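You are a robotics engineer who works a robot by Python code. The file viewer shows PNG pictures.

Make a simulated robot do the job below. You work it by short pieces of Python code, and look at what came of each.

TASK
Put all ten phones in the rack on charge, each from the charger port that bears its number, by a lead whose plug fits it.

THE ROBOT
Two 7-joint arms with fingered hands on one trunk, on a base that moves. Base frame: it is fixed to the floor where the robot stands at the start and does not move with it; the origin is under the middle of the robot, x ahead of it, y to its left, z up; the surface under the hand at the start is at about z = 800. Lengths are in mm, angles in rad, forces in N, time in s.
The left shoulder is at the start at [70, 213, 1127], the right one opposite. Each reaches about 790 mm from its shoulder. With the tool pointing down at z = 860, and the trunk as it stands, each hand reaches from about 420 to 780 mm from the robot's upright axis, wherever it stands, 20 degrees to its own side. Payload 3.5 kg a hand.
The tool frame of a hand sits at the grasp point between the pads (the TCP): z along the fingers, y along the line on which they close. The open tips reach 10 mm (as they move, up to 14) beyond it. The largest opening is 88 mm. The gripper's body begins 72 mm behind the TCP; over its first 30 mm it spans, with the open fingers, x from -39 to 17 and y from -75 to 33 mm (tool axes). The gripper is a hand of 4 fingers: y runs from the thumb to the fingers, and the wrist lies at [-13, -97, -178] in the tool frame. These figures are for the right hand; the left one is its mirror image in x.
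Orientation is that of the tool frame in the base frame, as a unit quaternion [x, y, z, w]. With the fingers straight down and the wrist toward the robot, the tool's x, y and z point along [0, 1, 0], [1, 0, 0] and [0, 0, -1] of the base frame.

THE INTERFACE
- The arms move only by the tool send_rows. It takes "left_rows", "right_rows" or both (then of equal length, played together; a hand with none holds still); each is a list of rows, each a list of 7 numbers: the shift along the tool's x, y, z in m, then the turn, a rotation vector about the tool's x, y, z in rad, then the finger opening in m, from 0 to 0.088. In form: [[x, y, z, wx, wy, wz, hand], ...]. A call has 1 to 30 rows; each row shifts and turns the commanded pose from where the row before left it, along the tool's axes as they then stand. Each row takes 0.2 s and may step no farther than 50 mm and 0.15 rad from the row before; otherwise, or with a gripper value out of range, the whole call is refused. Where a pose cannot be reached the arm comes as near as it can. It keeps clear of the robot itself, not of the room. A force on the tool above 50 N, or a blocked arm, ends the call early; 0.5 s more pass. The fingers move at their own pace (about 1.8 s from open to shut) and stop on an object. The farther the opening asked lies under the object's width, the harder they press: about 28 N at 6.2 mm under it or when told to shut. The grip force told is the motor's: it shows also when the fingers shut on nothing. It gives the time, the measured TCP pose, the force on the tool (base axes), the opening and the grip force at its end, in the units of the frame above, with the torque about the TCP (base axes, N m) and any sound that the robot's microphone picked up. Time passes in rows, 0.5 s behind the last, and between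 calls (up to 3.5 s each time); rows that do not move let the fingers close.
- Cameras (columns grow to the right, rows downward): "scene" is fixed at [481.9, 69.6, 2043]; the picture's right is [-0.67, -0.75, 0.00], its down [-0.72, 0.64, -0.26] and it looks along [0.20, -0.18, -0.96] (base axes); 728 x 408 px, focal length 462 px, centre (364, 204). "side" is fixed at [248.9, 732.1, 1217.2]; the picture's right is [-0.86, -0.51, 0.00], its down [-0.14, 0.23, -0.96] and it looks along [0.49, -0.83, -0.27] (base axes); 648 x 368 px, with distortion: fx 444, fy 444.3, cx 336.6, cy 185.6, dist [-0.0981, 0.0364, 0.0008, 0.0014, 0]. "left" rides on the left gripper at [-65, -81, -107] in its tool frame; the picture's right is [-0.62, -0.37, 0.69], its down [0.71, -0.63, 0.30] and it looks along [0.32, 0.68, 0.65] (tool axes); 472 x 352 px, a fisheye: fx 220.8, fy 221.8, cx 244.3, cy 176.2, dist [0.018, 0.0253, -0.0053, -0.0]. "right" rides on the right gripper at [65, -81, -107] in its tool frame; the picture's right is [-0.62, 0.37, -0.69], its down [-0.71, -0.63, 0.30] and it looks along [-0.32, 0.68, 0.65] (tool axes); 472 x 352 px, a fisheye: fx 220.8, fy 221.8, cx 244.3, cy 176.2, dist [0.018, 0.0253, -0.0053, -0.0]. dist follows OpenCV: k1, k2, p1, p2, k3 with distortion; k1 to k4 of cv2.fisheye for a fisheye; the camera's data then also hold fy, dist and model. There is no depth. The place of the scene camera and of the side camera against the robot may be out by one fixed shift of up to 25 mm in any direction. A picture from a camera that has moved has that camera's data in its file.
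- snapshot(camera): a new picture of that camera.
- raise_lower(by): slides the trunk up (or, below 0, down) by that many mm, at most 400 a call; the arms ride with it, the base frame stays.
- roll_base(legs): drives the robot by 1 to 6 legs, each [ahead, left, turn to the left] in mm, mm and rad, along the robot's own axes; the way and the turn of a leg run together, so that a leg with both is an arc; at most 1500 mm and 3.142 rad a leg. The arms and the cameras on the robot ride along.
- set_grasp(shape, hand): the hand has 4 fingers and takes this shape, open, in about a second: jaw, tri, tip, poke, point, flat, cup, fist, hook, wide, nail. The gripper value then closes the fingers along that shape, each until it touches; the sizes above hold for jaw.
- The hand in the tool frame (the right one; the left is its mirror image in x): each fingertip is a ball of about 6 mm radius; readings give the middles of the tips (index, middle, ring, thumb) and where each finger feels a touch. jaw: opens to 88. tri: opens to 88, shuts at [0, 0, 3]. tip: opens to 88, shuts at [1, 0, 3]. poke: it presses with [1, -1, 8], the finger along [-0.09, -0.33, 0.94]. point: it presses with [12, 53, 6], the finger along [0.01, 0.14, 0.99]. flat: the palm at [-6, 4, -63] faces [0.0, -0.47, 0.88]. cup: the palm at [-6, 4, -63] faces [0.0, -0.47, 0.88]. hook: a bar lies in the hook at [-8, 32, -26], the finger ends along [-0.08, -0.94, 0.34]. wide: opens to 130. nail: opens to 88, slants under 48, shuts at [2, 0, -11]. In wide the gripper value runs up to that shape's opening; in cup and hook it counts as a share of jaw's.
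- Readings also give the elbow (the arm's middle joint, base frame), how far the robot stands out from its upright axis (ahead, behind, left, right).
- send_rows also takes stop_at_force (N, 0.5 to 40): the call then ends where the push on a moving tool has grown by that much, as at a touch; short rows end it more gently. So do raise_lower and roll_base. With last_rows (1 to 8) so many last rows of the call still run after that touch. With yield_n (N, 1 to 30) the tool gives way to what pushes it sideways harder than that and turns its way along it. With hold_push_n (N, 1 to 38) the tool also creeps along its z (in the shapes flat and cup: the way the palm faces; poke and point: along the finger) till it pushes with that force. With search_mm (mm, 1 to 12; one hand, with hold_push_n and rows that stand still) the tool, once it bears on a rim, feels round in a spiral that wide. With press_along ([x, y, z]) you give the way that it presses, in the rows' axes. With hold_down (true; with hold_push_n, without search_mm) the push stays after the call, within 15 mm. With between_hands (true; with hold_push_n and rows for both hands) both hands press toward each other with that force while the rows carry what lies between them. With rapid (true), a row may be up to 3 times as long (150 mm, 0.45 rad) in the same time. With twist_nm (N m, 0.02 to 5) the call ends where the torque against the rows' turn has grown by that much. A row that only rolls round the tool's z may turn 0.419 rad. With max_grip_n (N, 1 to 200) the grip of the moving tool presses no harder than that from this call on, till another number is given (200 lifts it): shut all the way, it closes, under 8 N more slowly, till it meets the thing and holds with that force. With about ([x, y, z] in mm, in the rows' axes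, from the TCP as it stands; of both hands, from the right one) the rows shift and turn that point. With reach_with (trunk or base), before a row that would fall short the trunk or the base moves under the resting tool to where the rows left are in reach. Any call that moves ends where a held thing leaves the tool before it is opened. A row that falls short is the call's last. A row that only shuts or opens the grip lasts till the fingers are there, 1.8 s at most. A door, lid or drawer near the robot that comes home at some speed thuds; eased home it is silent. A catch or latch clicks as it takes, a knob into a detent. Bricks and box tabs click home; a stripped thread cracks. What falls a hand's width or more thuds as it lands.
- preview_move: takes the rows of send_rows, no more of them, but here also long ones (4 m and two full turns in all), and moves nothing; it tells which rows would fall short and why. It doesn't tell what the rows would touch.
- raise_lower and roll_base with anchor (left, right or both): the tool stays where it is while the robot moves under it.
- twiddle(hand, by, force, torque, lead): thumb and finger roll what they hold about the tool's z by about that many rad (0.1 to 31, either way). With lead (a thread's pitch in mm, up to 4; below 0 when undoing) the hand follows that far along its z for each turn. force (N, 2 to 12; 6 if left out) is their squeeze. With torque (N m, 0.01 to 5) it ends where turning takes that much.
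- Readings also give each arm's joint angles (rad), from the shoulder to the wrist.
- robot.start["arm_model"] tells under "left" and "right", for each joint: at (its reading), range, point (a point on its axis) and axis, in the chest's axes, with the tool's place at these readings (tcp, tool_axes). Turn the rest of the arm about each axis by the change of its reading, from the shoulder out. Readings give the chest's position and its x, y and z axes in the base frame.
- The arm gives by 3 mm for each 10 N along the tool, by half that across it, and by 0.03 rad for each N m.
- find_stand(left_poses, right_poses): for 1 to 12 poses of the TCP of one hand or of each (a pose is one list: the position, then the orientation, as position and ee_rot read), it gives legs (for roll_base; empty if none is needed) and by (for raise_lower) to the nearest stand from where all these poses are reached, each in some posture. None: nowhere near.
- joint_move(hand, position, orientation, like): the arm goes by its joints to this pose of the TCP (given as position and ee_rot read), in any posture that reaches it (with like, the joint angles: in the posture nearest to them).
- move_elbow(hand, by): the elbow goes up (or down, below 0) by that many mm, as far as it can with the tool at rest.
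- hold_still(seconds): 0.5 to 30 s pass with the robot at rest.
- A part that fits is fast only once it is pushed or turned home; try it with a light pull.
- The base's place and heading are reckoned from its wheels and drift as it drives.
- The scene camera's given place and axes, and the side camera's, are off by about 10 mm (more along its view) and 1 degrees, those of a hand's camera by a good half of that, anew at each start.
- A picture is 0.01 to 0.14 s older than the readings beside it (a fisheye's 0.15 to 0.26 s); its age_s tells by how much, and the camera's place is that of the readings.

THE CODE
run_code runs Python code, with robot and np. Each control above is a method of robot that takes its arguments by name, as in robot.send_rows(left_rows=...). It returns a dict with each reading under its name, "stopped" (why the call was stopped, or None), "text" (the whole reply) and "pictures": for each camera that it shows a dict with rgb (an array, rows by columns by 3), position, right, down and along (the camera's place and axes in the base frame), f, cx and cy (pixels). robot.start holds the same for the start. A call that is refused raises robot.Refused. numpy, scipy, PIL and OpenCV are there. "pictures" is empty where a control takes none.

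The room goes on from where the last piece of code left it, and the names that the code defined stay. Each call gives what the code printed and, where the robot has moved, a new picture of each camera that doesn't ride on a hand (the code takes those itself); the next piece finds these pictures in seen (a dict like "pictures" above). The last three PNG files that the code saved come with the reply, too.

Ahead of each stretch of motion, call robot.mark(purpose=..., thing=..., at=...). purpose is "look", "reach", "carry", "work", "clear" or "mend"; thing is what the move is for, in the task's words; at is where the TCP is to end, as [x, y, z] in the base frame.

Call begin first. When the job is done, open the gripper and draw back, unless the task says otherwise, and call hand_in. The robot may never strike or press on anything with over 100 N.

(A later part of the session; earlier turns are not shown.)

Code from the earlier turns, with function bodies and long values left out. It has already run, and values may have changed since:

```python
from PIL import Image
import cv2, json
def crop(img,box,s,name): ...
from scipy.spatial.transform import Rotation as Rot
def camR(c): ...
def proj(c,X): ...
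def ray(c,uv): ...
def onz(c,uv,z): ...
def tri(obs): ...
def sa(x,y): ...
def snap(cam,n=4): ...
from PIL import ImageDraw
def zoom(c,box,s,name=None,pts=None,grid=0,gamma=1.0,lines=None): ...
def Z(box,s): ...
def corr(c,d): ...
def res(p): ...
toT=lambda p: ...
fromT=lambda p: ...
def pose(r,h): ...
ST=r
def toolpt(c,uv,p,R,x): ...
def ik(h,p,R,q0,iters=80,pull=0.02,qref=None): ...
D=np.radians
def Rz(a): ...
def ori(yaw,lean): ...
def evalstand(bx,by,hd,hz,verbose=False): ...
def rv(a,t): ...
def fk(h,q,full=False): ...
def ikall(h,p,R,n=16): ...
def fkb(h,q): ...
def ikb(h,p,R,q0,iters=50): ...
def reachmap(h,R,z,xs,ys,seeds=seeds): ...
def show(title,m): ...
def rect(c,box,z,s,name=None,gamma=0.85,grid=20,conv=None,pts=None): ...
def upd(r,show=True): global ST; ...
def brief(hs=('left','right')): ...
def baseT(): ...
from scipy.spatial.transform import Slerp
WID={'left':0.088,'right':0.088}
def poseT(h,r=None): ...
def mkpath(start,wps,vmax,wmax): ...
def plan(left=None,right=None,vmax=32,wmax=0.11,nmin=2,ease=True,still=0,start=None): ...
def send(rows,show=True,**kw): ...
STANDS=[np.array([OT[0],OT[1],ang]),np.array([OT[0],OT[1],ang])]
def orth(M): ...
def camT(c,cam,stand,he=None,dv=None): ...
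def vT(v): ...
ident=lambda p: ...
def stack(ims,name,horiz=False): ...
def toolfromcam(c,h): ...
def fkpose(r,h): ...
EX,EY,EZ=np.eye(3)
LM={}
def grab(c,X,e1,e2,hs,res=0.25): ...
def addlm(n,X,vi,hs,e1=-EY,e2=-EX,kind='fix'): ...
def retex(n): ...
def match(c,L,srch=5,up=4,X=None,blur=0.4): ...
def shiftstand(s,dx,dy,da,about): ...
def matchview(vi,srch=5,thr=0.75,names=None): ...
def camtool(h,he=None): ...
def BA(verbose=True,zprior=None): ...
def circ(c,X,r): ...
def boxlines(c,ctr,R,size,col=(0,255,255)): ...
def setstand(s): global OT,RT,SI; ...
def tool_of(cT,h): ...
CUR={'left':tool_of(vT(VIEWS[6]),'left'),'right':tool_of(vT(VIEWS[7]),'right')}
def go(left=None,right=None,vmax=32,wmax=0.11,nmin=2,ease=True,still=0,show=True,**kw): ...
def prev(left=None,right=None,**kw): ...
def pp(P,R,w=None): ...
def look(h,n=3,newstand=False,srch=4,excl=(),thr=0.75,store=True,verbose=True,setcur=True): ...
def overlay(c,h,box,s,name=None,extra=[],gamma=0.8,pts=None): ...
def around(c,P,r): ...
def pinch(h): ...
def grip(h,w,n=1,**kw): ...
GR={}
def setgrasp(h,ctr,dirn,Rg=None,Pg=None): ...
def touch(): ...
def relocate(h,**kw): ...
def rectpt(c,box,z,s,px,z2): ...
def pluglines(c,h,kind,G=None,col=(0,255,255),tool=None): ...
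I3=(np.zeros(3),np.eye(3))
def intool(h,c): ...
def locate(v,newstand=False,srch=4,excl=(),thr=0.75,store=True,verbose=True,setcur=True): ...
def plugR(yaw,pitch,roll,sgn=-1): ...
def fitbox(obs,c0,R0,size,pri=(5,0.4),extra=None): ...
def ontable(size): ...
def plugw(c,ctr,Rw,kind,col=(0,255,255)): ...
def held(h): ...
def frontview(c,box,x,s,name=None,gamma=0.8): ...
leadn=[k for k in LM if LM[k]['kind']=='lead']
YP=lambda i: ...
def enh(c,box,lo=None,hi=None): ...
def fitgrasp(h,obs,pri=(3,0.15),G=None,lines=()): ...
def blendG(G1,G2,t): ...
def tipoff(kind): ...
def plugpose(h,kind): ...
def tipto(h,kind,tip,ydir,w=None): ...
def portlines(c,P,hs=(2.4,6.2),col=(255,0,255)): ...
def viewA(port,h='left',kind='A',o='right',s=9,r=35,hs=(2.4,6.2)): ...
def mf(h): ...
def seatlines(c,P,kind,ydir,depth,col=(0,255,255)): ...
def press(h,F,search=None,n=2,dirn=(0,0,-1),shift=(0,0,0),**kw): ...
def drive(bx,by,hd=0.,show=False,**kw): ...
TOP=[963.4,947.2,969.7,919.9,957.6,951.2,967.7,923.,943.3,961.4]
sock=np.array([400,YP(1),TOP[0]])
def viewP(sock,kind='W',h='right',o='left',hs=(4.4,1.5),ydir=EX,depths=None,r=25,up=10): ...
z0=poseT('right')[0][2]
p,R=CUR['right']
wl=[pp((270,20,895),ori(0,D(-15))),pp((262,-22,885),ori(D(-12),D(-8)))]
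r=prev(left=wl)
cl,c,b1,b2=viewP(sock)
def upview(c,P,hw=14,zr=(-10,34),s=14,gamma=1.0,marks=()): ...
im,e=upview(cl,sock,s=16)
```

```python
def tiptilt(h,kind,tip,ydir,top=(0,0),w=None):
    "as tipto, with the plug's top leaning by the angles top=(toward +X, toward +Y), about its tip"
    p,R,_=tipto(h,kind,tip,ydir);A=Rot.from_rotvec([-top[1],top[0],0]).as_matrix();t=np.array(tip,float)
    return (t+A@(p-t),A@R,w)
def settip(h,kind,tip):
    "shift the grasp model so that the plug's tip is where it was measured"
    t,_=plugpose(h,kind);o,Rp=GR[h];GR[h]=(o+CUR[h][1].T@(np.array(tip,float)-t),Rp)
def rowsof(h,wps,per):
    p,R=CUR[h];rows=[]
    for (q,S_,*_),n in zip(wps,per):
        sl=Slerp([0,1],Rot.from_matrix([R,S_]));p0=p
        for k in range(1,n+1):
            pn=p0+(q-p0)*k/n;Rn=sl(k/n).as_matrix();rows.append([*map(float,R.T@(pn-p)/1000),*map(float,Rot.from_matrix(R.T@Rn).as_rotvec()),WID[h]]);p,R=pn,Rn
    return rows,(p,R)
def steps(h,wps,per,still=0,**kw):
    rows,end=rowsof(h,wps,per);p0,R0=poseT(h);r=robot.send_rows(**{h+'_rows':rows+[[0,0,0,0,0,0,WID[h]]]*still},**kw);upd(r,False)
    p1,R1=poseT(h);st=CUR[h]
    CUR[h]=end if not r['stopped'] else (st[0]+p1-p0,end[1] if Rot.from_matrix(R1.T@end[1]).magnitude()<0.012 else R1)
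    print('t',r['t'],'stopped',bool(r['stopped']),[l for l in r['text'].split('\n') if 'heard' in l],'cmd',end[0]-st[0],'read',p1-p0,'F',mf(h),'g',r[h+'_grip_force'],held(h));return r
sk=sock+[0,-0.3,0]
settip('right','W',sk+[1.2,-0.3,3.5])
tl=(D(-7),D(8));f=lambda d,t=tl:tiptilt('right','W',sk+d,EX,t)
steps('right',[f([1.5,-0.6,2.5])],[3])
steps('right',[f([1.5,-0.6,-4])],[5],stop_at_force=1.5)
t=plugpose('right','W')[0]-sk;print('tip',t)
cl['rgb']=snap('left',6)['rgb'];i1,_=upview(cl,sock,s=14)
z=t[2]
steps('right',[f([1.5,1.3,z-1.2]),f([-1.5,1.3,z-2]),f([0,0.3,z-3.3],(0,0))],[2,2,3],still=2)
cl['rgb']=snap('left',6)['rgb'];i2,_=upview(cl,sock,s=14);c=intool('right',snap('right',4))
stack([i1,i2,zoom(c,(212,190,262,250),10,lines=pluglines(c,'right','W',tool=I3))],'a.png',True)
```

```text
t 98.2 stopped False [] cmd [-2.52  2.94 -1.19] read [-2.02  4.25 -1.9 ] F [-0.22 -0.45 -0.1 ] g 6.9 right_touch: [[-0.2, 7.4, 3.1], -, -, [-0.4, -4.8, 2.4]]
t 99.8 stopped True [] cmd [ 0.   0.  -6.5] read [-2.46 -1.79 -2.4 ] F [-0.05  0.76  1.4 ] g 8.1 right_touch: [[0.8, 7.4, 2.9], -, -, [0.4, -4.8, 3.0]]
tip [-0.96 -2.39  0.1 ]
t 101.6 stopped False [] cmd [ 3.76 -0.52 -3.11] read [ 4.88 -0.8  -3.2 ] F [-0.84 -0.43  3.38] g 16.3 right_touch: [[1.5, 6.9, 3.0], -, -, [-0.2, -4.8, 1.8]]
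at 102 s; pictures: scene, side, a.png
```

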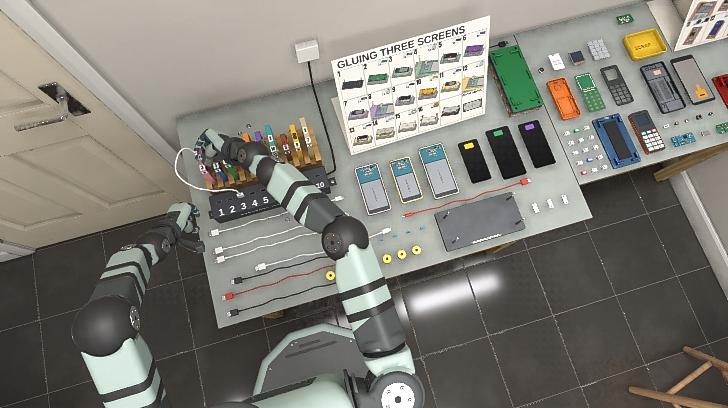

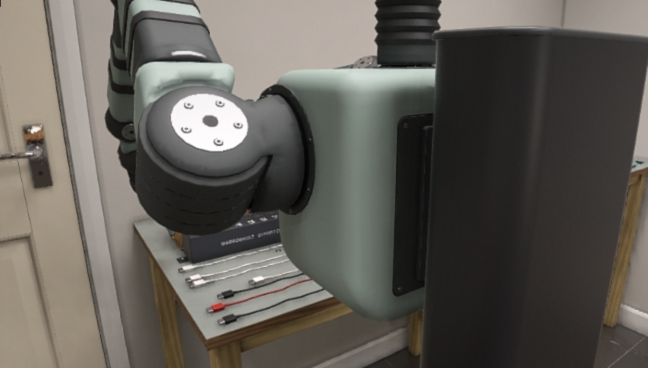

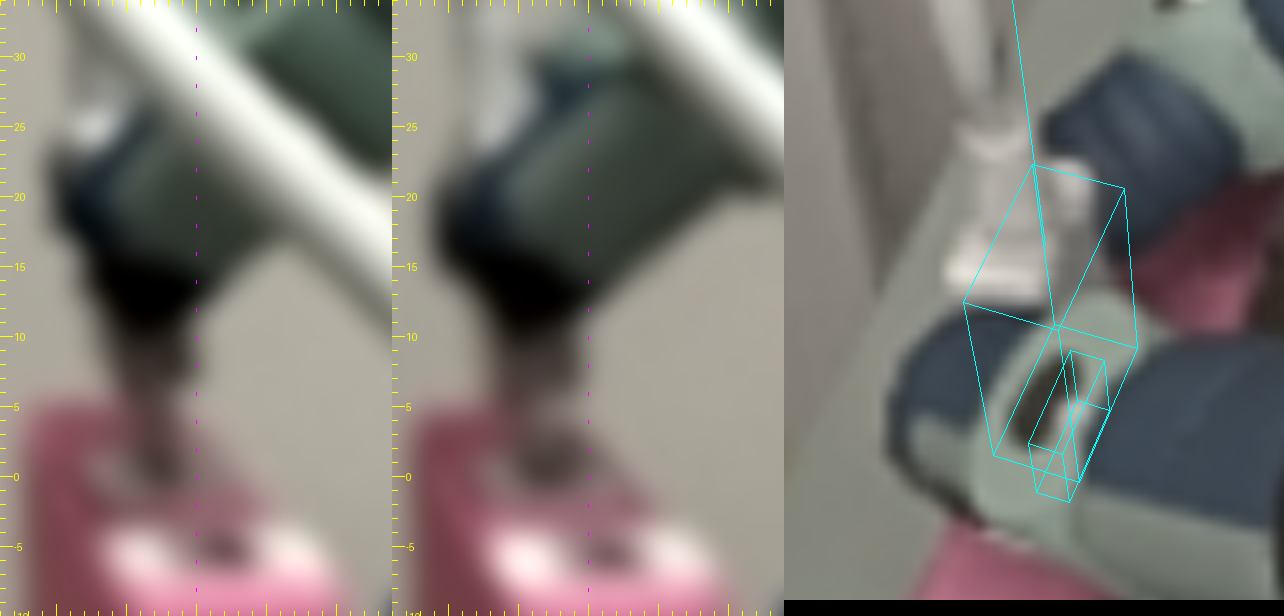

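```python
phn=[k for k in LM if LM[k]['kind']=='phone']
cl=look('left',8,excl=leadn+['top0','lab0'],store=False)
c=look('right',8,excl=leadn+['top0','lab0'],store=False)
for k in('lab0','lab1','lab2'):
    for x in(cl,c):
        m=match(x,LM[k],6);print(k,None if m is None else ((m[0]-proj(x,LM[k]['X'])[0]).round(2),round(m[1],2)))
i1,_=upview(cl,sock,s=14)
stack([i1,rect(c,(355,400,-125,-65),TOP[0],10,conv=ident,grid=5,gamma=1),frontview(cl,(850,980,-130,-50),361.5,4.7)],'a.png',True)
```

```text
left n 13 inl 13 med 0.16 dv [-1.28 -3.24 -1.25] [-2.39  1.62  0.3 ] sd [0.35 0.26 0.36] n1 n2 n3 n4 n5 n6 n7 top1 lab1 txt0 txt1 txt2 txt3
  pinch at [262.21 -22.19 886.07] was [262.68 -20.46 886.05] dR [ 3.36  0.19 -5.69]
right n 5 inl 4 med 0.36 dv [-1.56 -2.8  -0.37] [ 1.94 -0.34 -1.64] sd [0.36 0.38 0.66] lab2 lab3 lab4 lab1
  pinch at [400.27 -77.41 980.88] was [398.47 -79.26 980.78] dR [-1.41 -1.45  1.38]
lab0 (array([-0.1 ,  0.22]), 0.95)
lab0 (array([-0.61, -0.82]), 0.94)
lab1 (array([-0.15,  0.28]), 0.94)
lab1 (array([-0.19, -0.08]), 0.84)
lab2 None
lab2 (array([ 0.32, -0.15]), 0.91)
at 102 s; pictures: a.png
```

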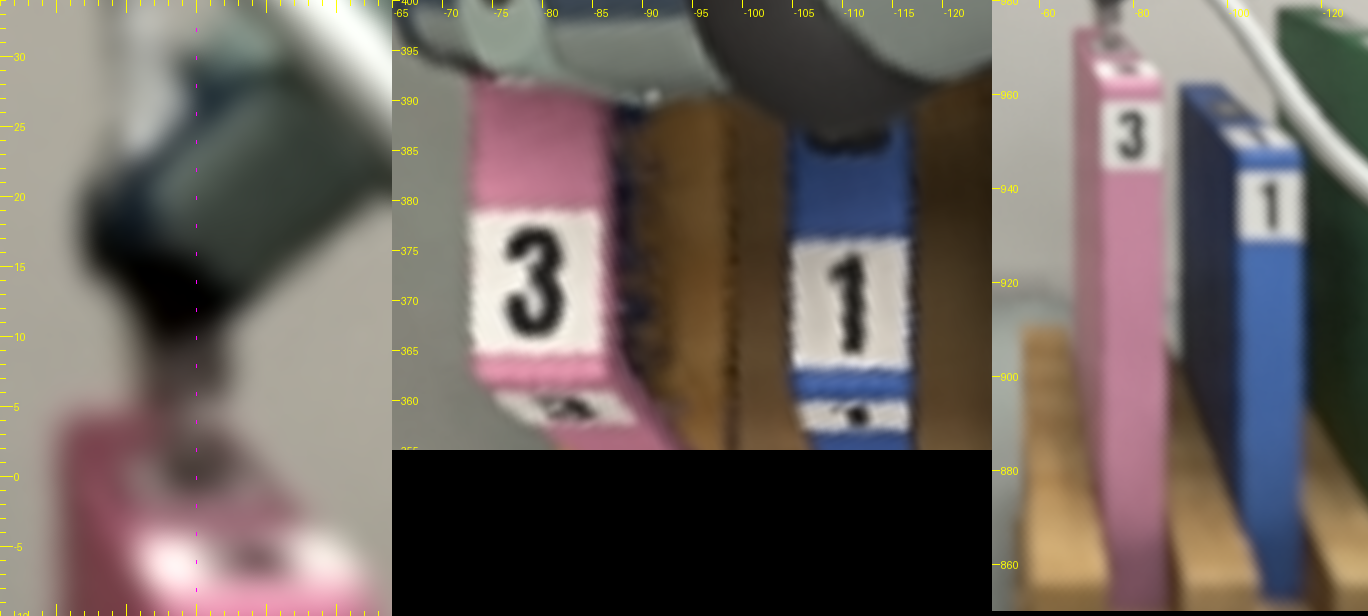

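```python
for z in(24.5,25.5,26.3): print(z,onz(c,[(227.85,217.85),(237.95,220.05)],sock[2]+z)-sock)
def plugtop(c,sock,z,hw=14,s=16): return rect(c,(sock[0]-hw,sock[0]+hw,sock[1]-hw,sock[1]+hw),sock[2]+z,s,conv=ident,grid=5,gamma=1.3,pts=[sock])
cS=camT(snap('scene',8),'scene',STANDS[0])
stack([plugtop(c,sock,25.3),zoom(cS,around(cS,sock+[0,0,15],16),14,lines=seatlines(cS,sock,'W',EX,1))],'a.png',True)
```

```text
24.5 [[-3.8   6.23 24.5 ]
 [-3.25 -0.44 24.5 ]]
25.5 [[-4.39  5.85 25.5 ]
 [-3.85 -0.77 25.5 ]]
26.3 [[-4.87  5.55 26.3 ]
 [-4.34 -1.02 26.3 ]]
at 102 s; pictures: a.png
```

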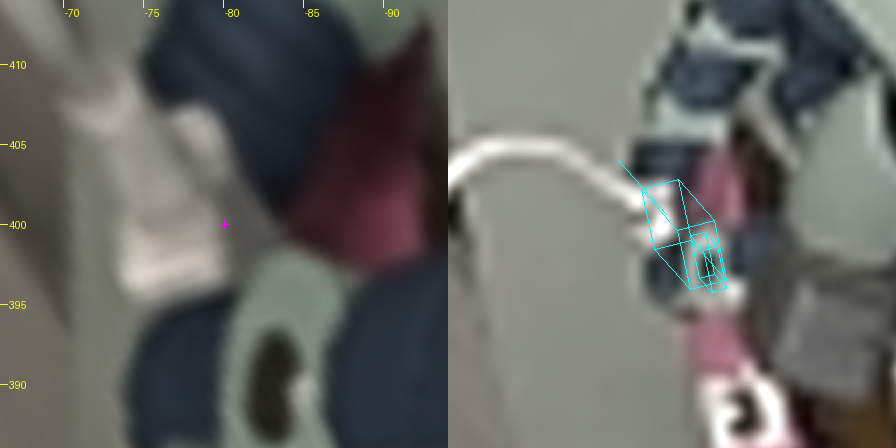

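```python
def check(sock,z=25.3,h='right',o='left',ex=()):
    c1=look(o,6,excl=leadn+list(ex),verbose=False,store=False);c2=look(h,6,excl=leadn+list(ex),verbose=False,store=False)
    stack([upview(c1,sock,s=14)[0],plugtop(c2,sock,z)],'a.png',True);print('pinch-sock',pinch(h)-sock);return c1,c2
p,R=CUR['right']
steps('right',[(p+[-1.3,-3.2,-0.5],R)],[3],still=3)
cl,c=check(sock)
```

```text
t 102.9 stopped False [] cmd [-1.3 -3.2 -0.5] read [-0.89 -2.01 -0.3 ] F [-0.07  0.07  4.18] g 15.7 right_touch: [[1.8, 6.4, 3.1], -, -, [0.8, -4.2, 1.3]]
pinch-sock [-0.36  0.22 16.51]
at 103 s; pictures: scene, side, a.png
```

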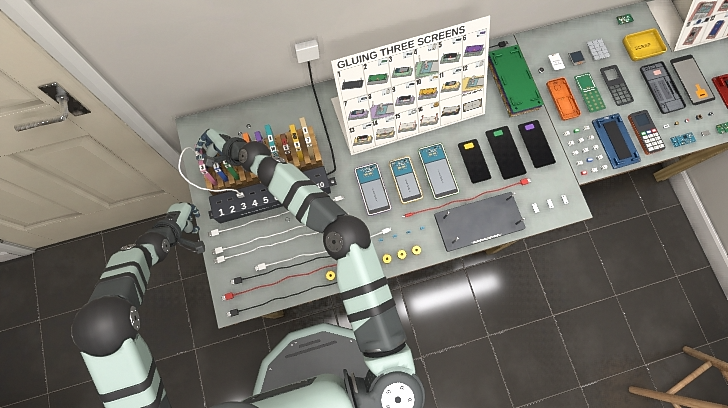

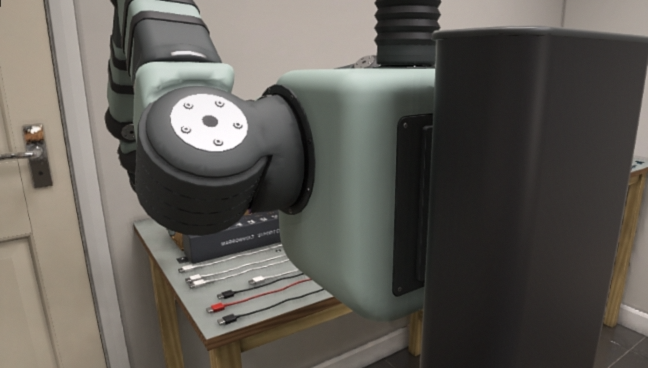

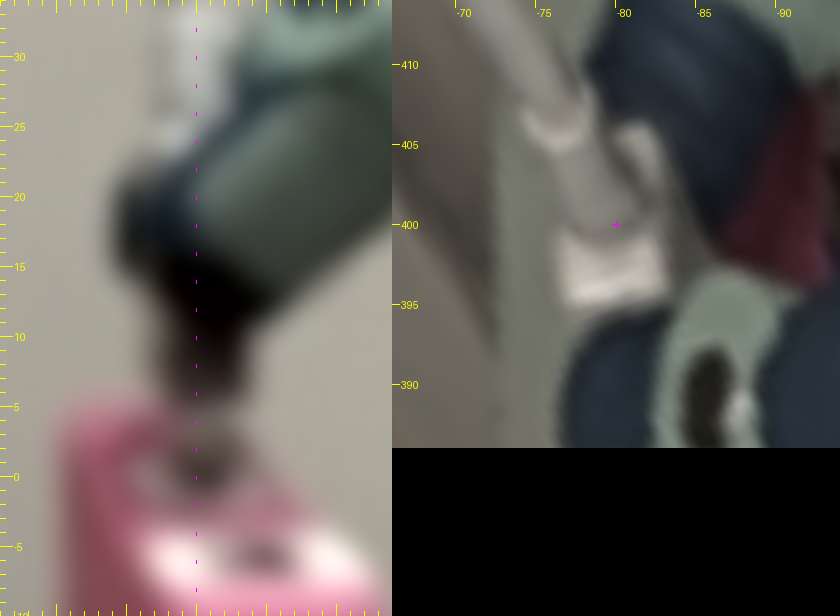

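```python
p,R=CUR['right']
steps('right',[(p+[-0.3,-1.3,-5],R)],[5],still=2,max_grip_n=26)
cl,c=check(sock,z=23)
```

```text
t 104.4 stopped False [] cmd [-0.3 -1.3 -5. ] read [ 0.54 -2.19 -0.6 ] F [1.66 0.34 7.3 ] g 25.9 right_touch: [[1.0, 7.8, 2.6], -, -, [1.9, -3.8, 1.9]]
pinch-sock [ 0.17 -2.2  13.53]
at 104 s; pictures: scene, side, a.png
```

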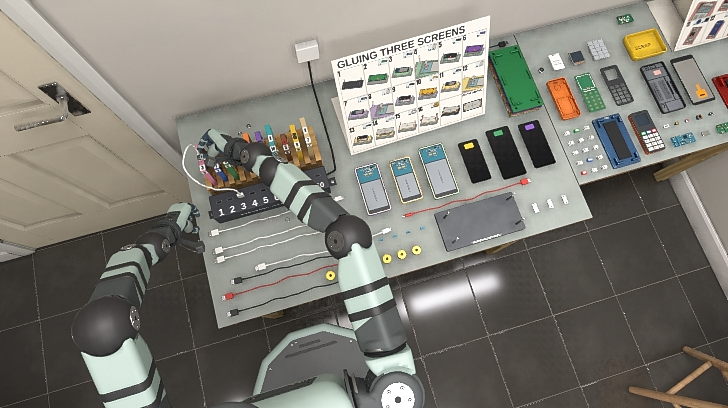

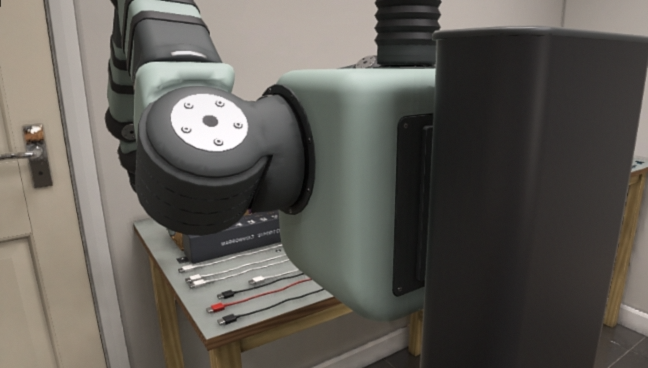

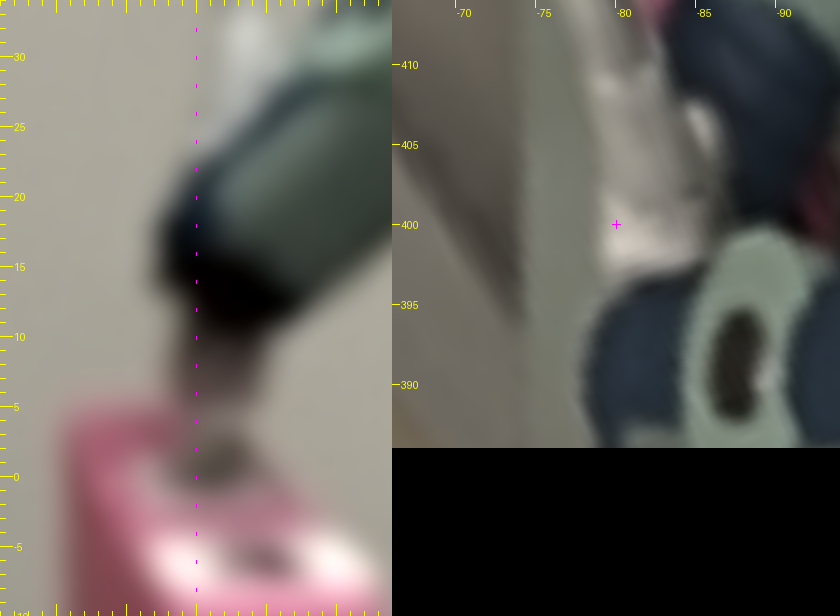

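```python
p,R=CUR['right'];tp=sk+[0,0,-0.5]
def about(p,R,t,top):
    A=Rot.from_rotvec([-top[1],top[0],0]).as_matrix();return (t+A@(p-t),A@R)
p1=p+[0,2.0,4.0]
steps('right',[(p1,R)],[3],still=2,max_grip_n=20)
q,S_=about(p1,R,tp,(D(-8),0))
steps('right',[(q+[-2.5,0,0.3],S_)],[4],still=3)
cl,c=check(sock,z=25)
```

```text
t 105.6 stopped False [] cmd [0. 2. 4.] read [-1.26  3.62  1.  ] F [ 0.49 -0.17  4.16] g 20.1 right_touch: [[1.5, 7.4, 3.3], -, -, [-0.4, -5.9, 2.6]]
t 107.1 stopped False [] cmd [-5.36  0.    0.23] read [-3.85 -0.81 -0.2 ] F [0.73 0.37 4.51] g 20.3 right_touch: [[0.8, 6.9, 2.6], -, -, [-1.2, -5.2, 1.8]]
pinch-sock [-5.19  0.47 16.98]
at 107 s; pictures: scene, side, a.png
```

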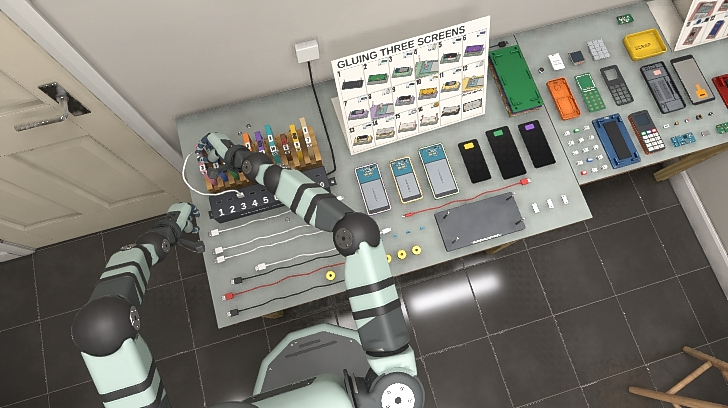

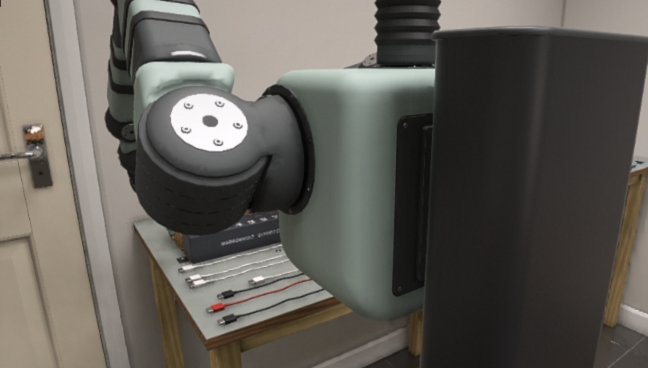

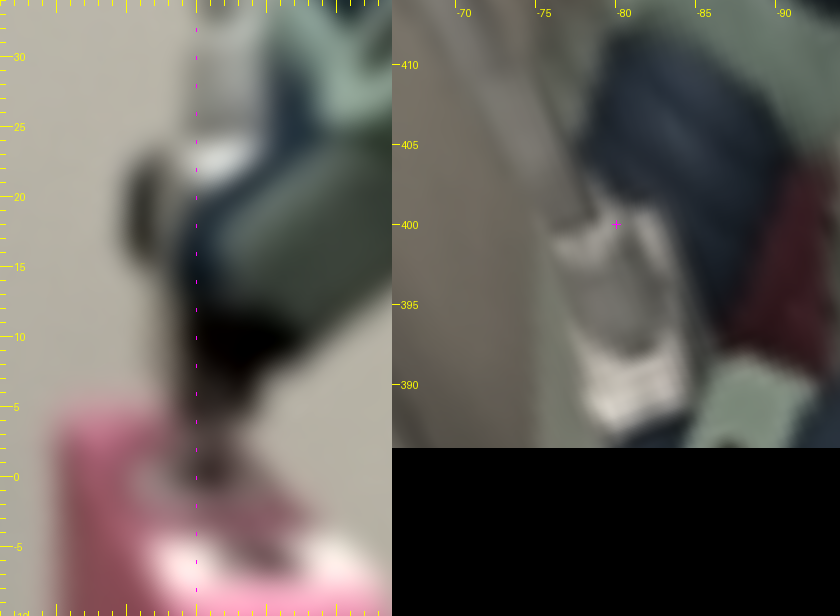

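```python
steps('right',[(p1+[0,0,2.5],R)],[4],still=2,max_grip_n=20)
robot.mark(purpose='look',thing='small plug at phone 3',at=fromT([355,45,890]).tolist())
wl=[pp((300,35,893),ori(D(-10),D(-25))),pp((362,42,888),ori(D(-12),D(-42)))]
r=prev(left=wl)
if 'every row' in r['text']: go(left=wl,vmax=25)
print(mf('right'),held('right'))
cl=look('left',10,excl=leadn);c=look('right',8,excl=leadn);im,e=upview(cl,sock,s=16);print(e,cl['position'])
stack([im,plugtop(c,sock,25.5)],'a.png',True)
```

```text
t 108.4 stopped False [] cmd [ 5.69 -0.67  2.97] read [4.65 0.76 0.8 ] F [-0.02  0.15  0.97] g 8.6 right_touch: [[-0.7, 7.9, 2.6], -, -, [-0.2, -4.6, 2.3]]
7 ['every row is in reach']
t 111.2 stopped: None ["left joints allow a turn about the tool's z of: [0.175, -1.396]"] base [370.7, 317.4, -0.467] chest z 1130.1
  left T [364.02  47.67 892.1 ] F [ 0.18  0.31 -0.5 ] w 22.7 g 0.0 q [ 1.68  0.45  0.26  0.71 -0.75 -0.59  0.14] tips [-0.2, 18.7, 4.0] [0.8, -17.6, 1.9]
[0.67 0.45 0.2 ] right_touch: [[1.6, 7.7, 2.5], -, -, [0.1, -4.8, 1.8]]
left n 12 inl 11 med 0.14 dv [-0.41 -3.19 -0.63] [0.81 1.04 0.11] sd [0.42 0.46 0.49] n1 n2 n3 n4 n5 n6 n7 lab2 lab6 lab8 lab1
  pinch at [362.42  42.49 887.97] was [362.  42. 888.] dR [ 0.89 -0.96  2.51]
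right n 6 inl 4 med 0.5 dv [-1.84 -2.45 -0.87] [-0.25 -3.31 -1.68] sd [0.35 0.35 0.6 ] lab0 lab2 lab3 lab1
  pinch at [399.39 -79.01 981.91] was [400.17 -80.25 983.43] dR [-0.42  4.41  0.45]
[-0.82 -0.57  0.  ] [ 285.83   85.02 1013.18]
at 111 s; pictures: scene, side, a.png
```

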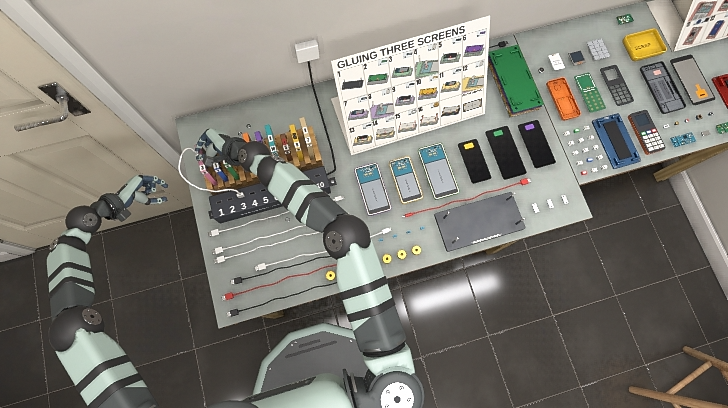

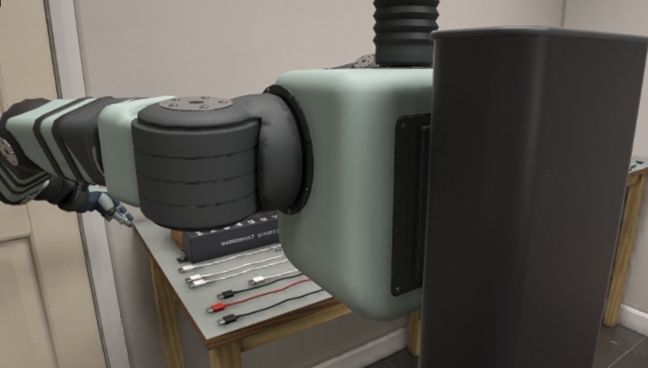

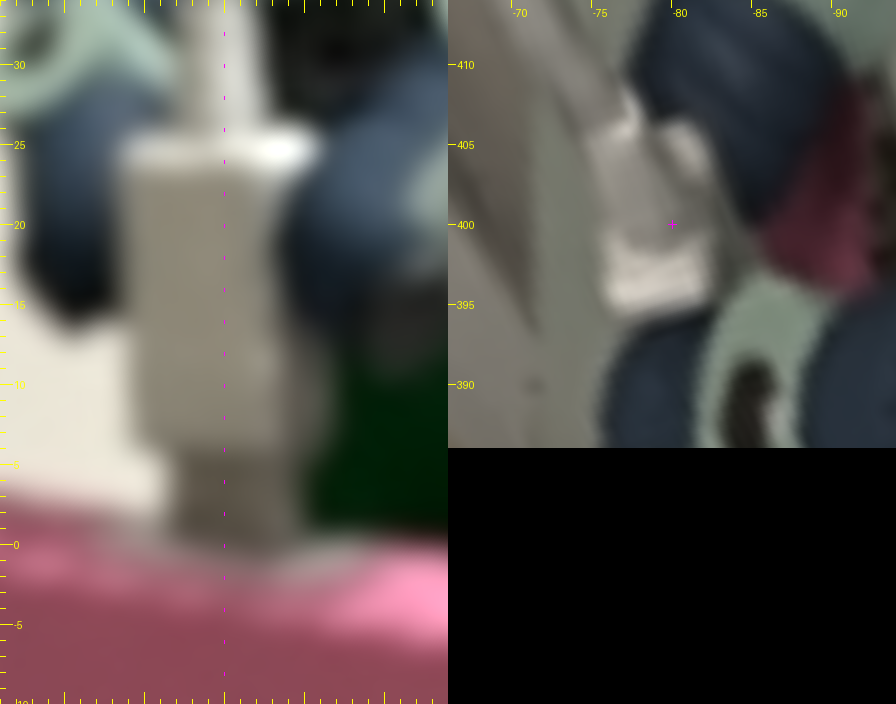

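```python
robot.mark(purpose='work',thing='small plug into phone 3',at=fromT(sock+[0,0,12]).tolist())
p,R=CUR['right'];A=Rz(D(-4));t=np.r_[sock[:2],p[2]]
steps('right',[(t+A@(p-t)+[-0.2,-1.3,-2],A@R)],[2],max_grip_n=30)
r=press('right',6,n=4)
cl,c=check(sock,z=25)
```

```text
t 112.1 stopped False [] cmd [-0.33 -1.31 -2.  ] read [-1.88 -1.16 -0.6 ] F [ 0.18 -0.58  0.7 ] g 12.6 right_touch: [[3.1, 6.4, 3.3], -, -, [1.1, -5.9, 2.0]]
t 113.3 stopped: None ["right joints allow a turn about the tool's z of: [0.698, -0.873]"] base [370.8, 317.4, -0.467] chest z 1128.7
  right T [401.85 -81.8  982.5 ] F [ 1.03 -0.04  4.8 ] w 7.0 g 27.5 q [ 1.81  0.07  0.92  0.92  0.19 -0.18  0.12] tips [0.5, 10.0, 1.7] [2.2, -8.7, 1.8]
moved [ 2.64 -0.8  -1.2 ] meanF [ 0.13 -0.34  3.76] right_touch: [[1.0, 6.8, 3.0], -, -, [1.2, -5.8, 2.4]]
pinch-sock [ 0.38 -1.15 15.32]
at 113 s; pictures: scene, side, a.png
```

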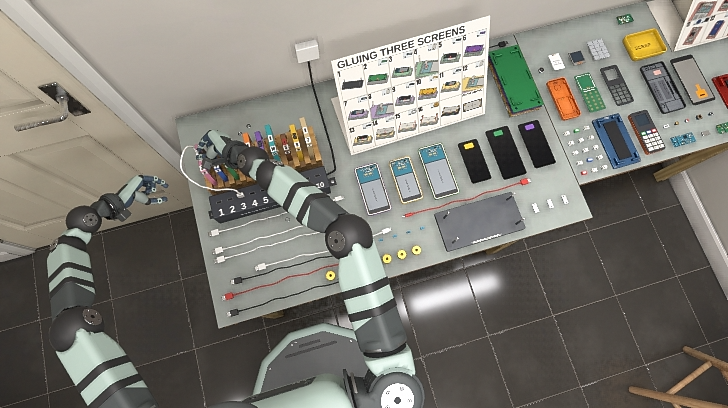

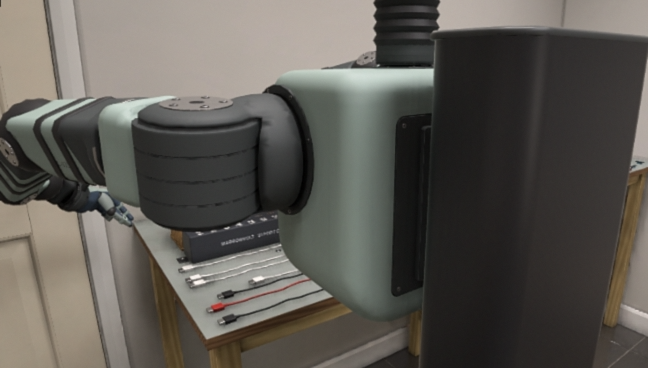

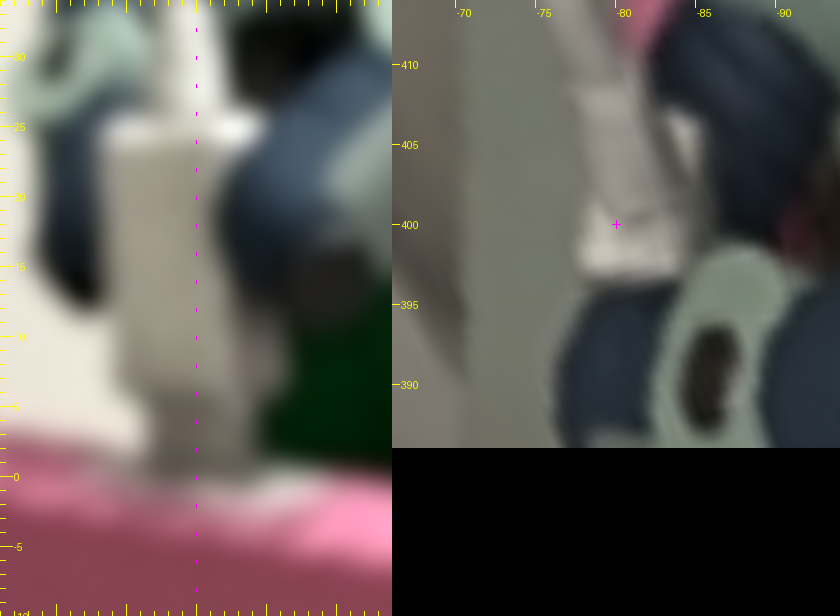

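```python
r=press('right',5.5,n=3,shift=(-2.2,1.0,0))
r=press('right',11,n=5)
cl,c=check(sock,z=23)
```

```text
t 114.1 stopped: None ["right joints allow a turn about the tool's z of: [0.698, -0.873]"] base [370.8, 317.4, -0.467] chest z 1128.7
  right T [398.5  -81.36 983.6 ] F [2.41 0.32 5.8 ] w 6.9 g 27.3 q [ 1.81  0.07  0.93  0.94  0.19 -0.17  0.12] tips [0.5, 10.0, 1.7] [2.2, -8.7, 1.8]
moved [-3.35  0.44  1.1 ] meanF [ 2.06 -0.1   5.54] right_touch: [[1.3, 6.9, 3.0], -, -, [2.0, -5.9, 1.7]]
t 115.5 stopped: None ["right joints allow a turn about the tool's z of: [0.698, -0.873]"] base [370.7, 317.4, -0.467] chest z 1128.9
  right T [400.11 -82.12 980.5 ] F [ 1.97 -1.25 10.7 ] w 7.0 g 27.8 q [ 1.81  0.07  0.92  0.94  0.18 -0.16  0.12] tips [0.5, 10.0, 1.7] [2.2, -8.7, 1.8]
moved [ 1.61 -0.76 -3.1 ] meanF [ 2.39 -0.74  8.58] right_touch: [[1.1, 6.4, 2.6], -, -, [2.8, -4.9, 1.3]]
pinch-sock [-1.26 -1.1  14.01]
at 116 s; pictures: scene, side, a.png
```

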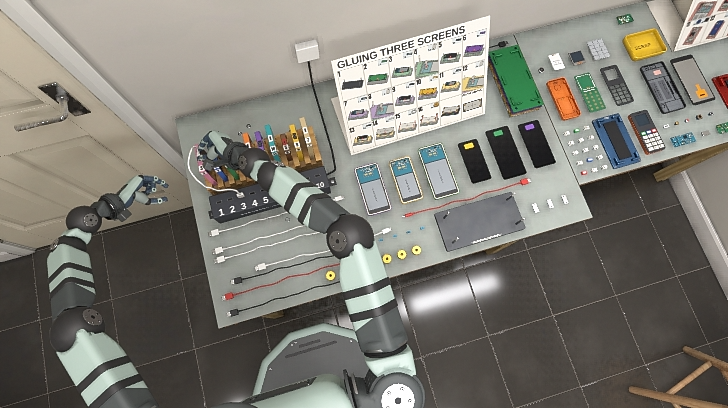

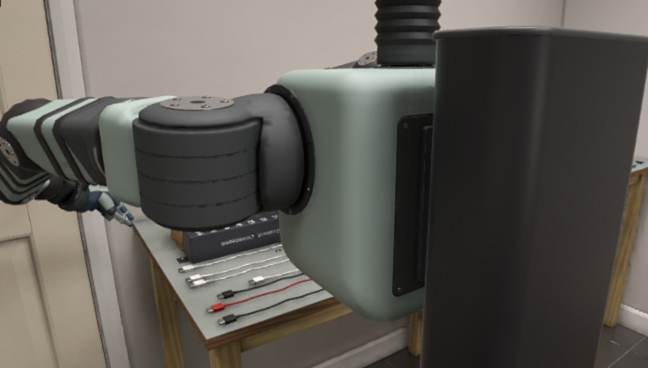

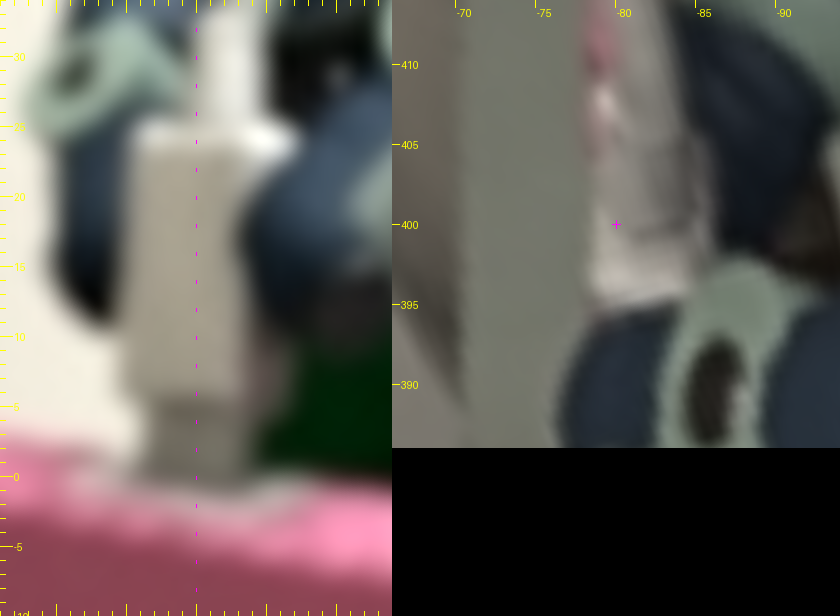

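```python
r=press('right',2,n=5,shift=(0.8,1.0,0))
r=press('right',2.5,search=3.5,n=1)
cl,c=check(sock,z=24)
```

```text
t 116.8 stopped: None ["right joints allow a turn about the tool's z of: [0.698, -0.873]"] base [370.7, 317.4, -0.467] chest z 1129.4
  right T [398.45 -79.71 982.9 ] F [-0.98 -0.49  3.2 ] w 7.1 g 28.2 q [ 1.81  0.07  0.92  0.93  0.19 -0.17  0.13] tips [0.6, 9.0, 2.9] [-2.0, -8.6, 1.9]
moved [-1.66  2.41  2.4 ] meanF [-0.16 -0.3   4.9 ] right_touch: [[1.3, 7.2, 3.3], -, -, [-0.9, -5.3, 1.9]]
t 133.6 stopped: None ["right joints allow a turn about the tool's z of: [0.698, -0.873]", 'the right tool went since the first touch: [1.8, 1.9, -1.0]'] base [370.7, 317.4, -0.467] chest z 1129.4
  right T [400.24 -77.02 981.7 ] F [ 1.3  -0.13  0.4 ] w 7.9 g 12.7 q [ 1.81  0.05  0.91  0.93  0.19 -0.18  0.14] tips [2.1, 10.6, 2.7] [0.0, -8.9, 1.8]
moved [ 1.79  2.69 -1.2 ] meanF [ 0.71 -0.07  1.73] right_touch: [[0.3, 7.2, 3.1], -, -, [0.9, -5.1, 1.8]]
pinch-sock [-1.44  3.21 14.51]
at 134 s; pictures: scene, side, a.png
```

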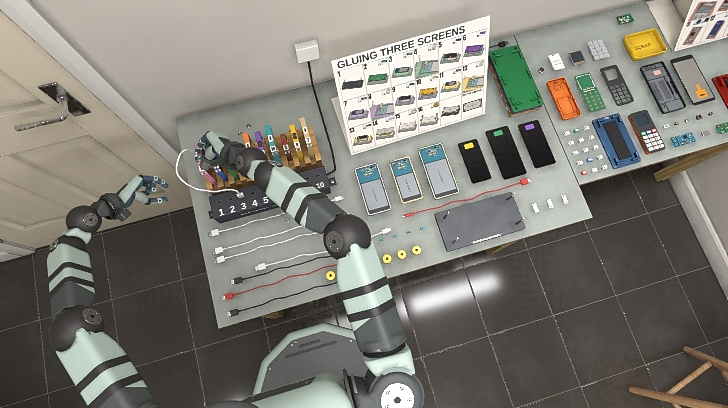

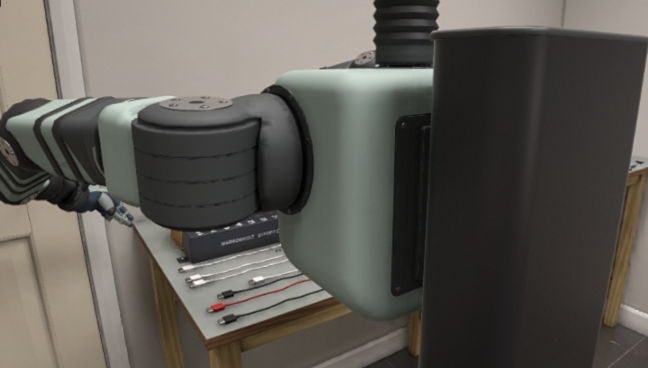

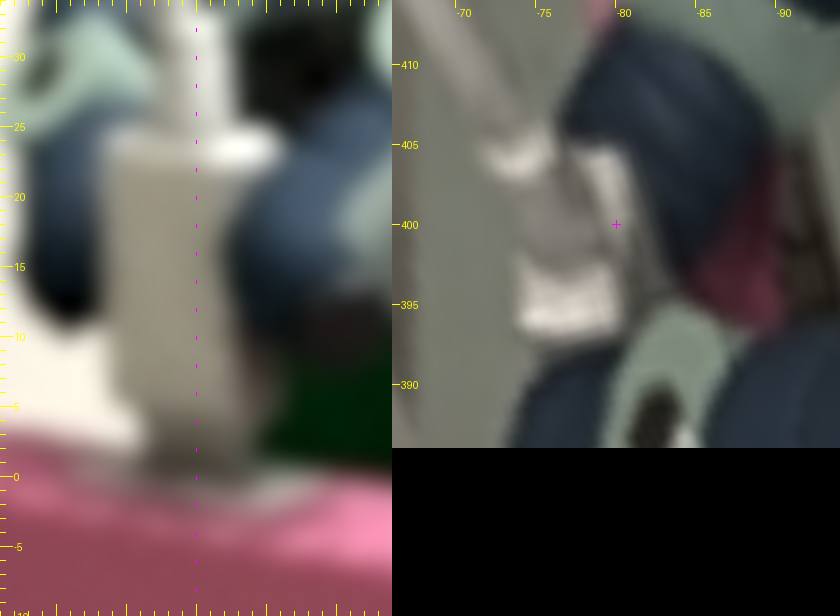

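```python
p,R=CUR['right']
steps('right',[(p+[0.6,-3.0,-1.5],R)],[3],still=1)
r=press('right',5,n=3)
cl,c=check(sock,z=22)
```

```text
t 134.9 stopped False [] cmd [ 0.6 -3.  -1.5] read [-0.62 -3.89 -0.4 ] F [1.74 0.76 3.3 ] g 27.8 right_touch: [[1.0, 7.3, 3.3], -, -, [1.9, -5.1, 1.5]]
t 135.7 stopped: None ["right joints allow a turn about the tool's z of: [0.698, -0.873]"] base [370.7, 317.4, -0.467] chest z 1129.5
  right T [399.66 -80.78 981.  ] F [ 0.36 -0.04  4.5 ] w 7.4 g 28.0 q [ 1.81  0.06  0.91  0.93  0.18 -0.17  0.14] tips [2.1, 10.6, 2.7] [1.0, -7.8, 2.7]
moved [ 0.04  0.13 -0.3 ] meanF [1.29 0.23 3.36] right_touch: [[1.2, 7.0, 3.8], -, -, [1.2, -4.9, 1.9]]
pinch-sock [-0.86  0.29 13.2 ]
at 136 s; pictures: scene, side, a.png
```

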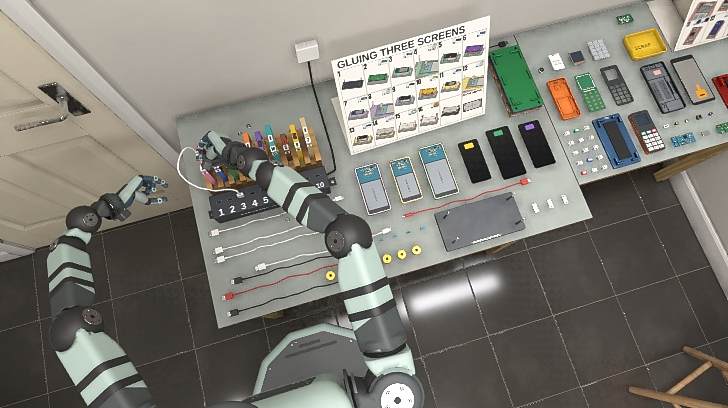

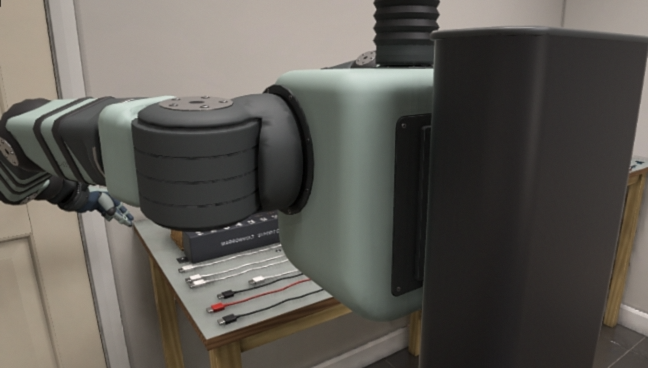

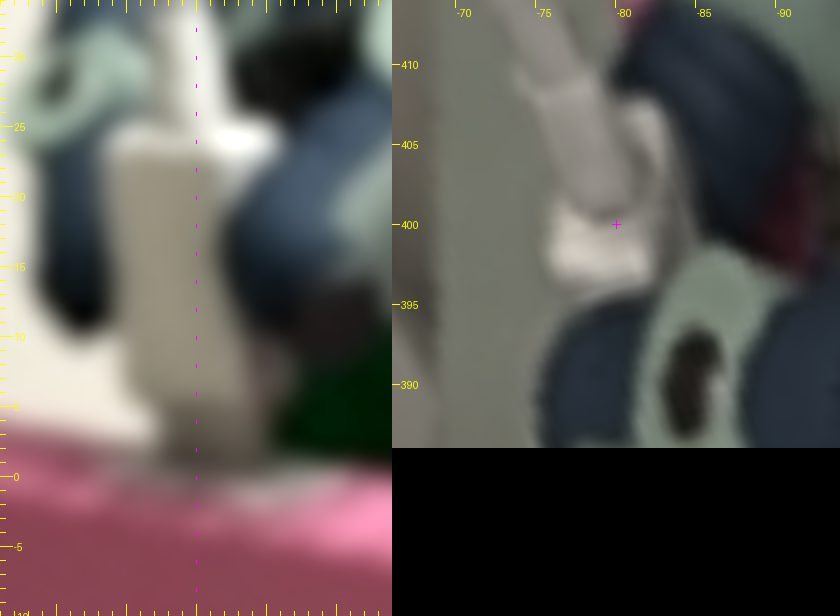

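```python
r=press('right',12,n=7,shift=(-1.0,-0.3,0))
cl,c=check(sock,z=20)
```

```text
t 137.3 stopped: None ["right joints allow a turn about the tool's z of: [0.698, -0.873]"] base [370.7, 317.4, -0.467] chest z 1129.6
  right T [399.13 -82.39 978.1 ] F [ 0.76  0.05 11.3 ] w 7.1 g 27.3 q [ 1.8   0.07  0.91  0.93  0.17 -0.17  0.13] tips [2.1, 10.6, 2.7] [1.0, -7.8, 2.7]
moved [-0.54 -1.61 -2.9 ] meanF [ 1.83 -0.44  9.42] right_touch: [[1.3, 7.2, 3.6], -, -, [1.8, -4.2, 1.8]]
pinch-sock [-1.02 -0.27 10.75]
at 137 s; pictures: scene, side, a.png
```

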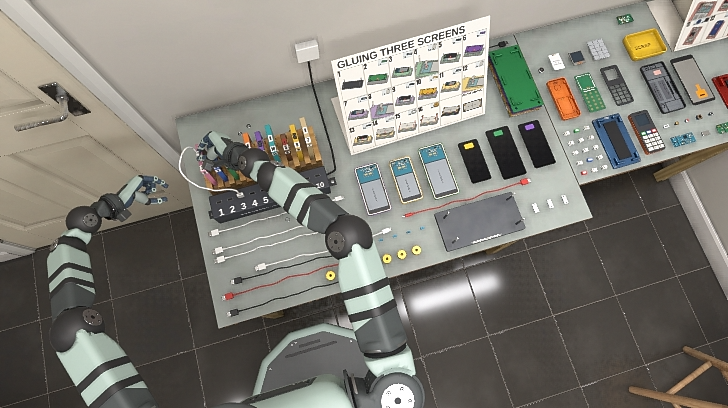

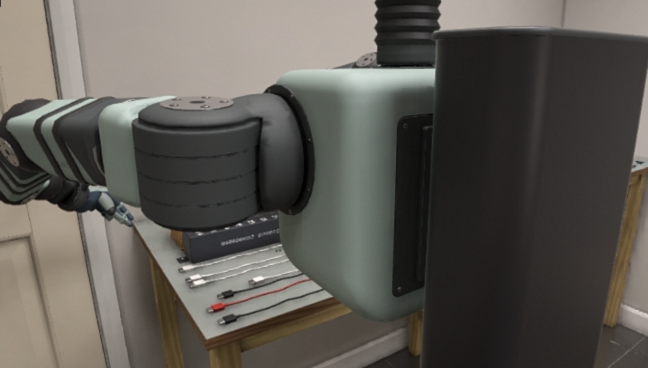

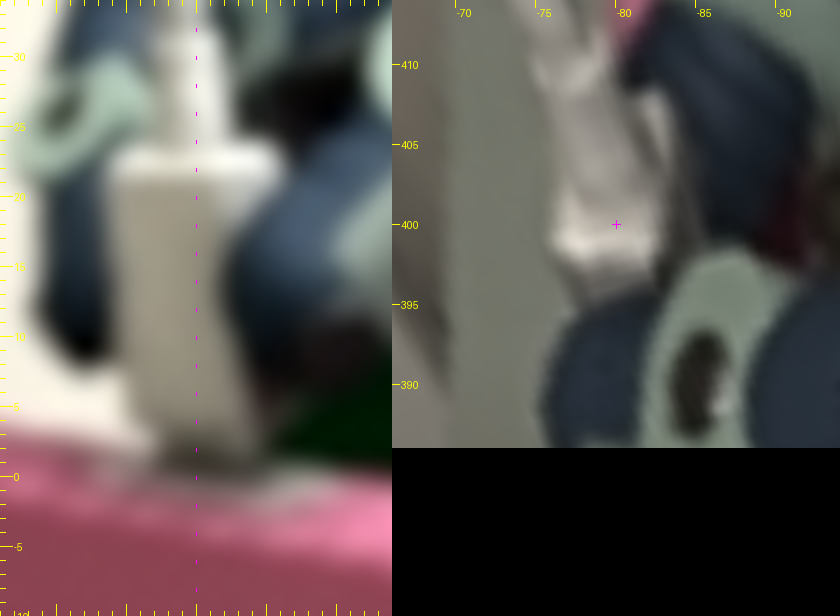

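```python
r=press('right',16,n=6,shift=(-0.8,-0.3,0))
cl,c=check(sock,z=19.5)
```

```text
t 138.7 stopped: None ["right joints allow a turn about the tool's z of: [0.698, -0.873]", 'heard: snap'] base [370.7, 317.4, -0.467] chest z 1128.4
  right T [399.03 -80.64 975.  ] F [ 0.67 -1.12 13.8 ] w 7.2 g 28.2 q [ 1.79  0.07  0.91  0.93  0.15 -0.16  0.13] tips [2.1, 10.6, 2.7] [0.6, -8.2, 2.0]
moved [-0.09  1.74 -3.1 ] meanF [ 1.96 -0.34 12.43] right_touch: [[1.3, 6.4, 2.4], -, -, [0.6, -3.9, 1.4]]
pinch-sock [-2.38 -0.31  7.83]
at 139 s; pictures: scene, side, a.png
```

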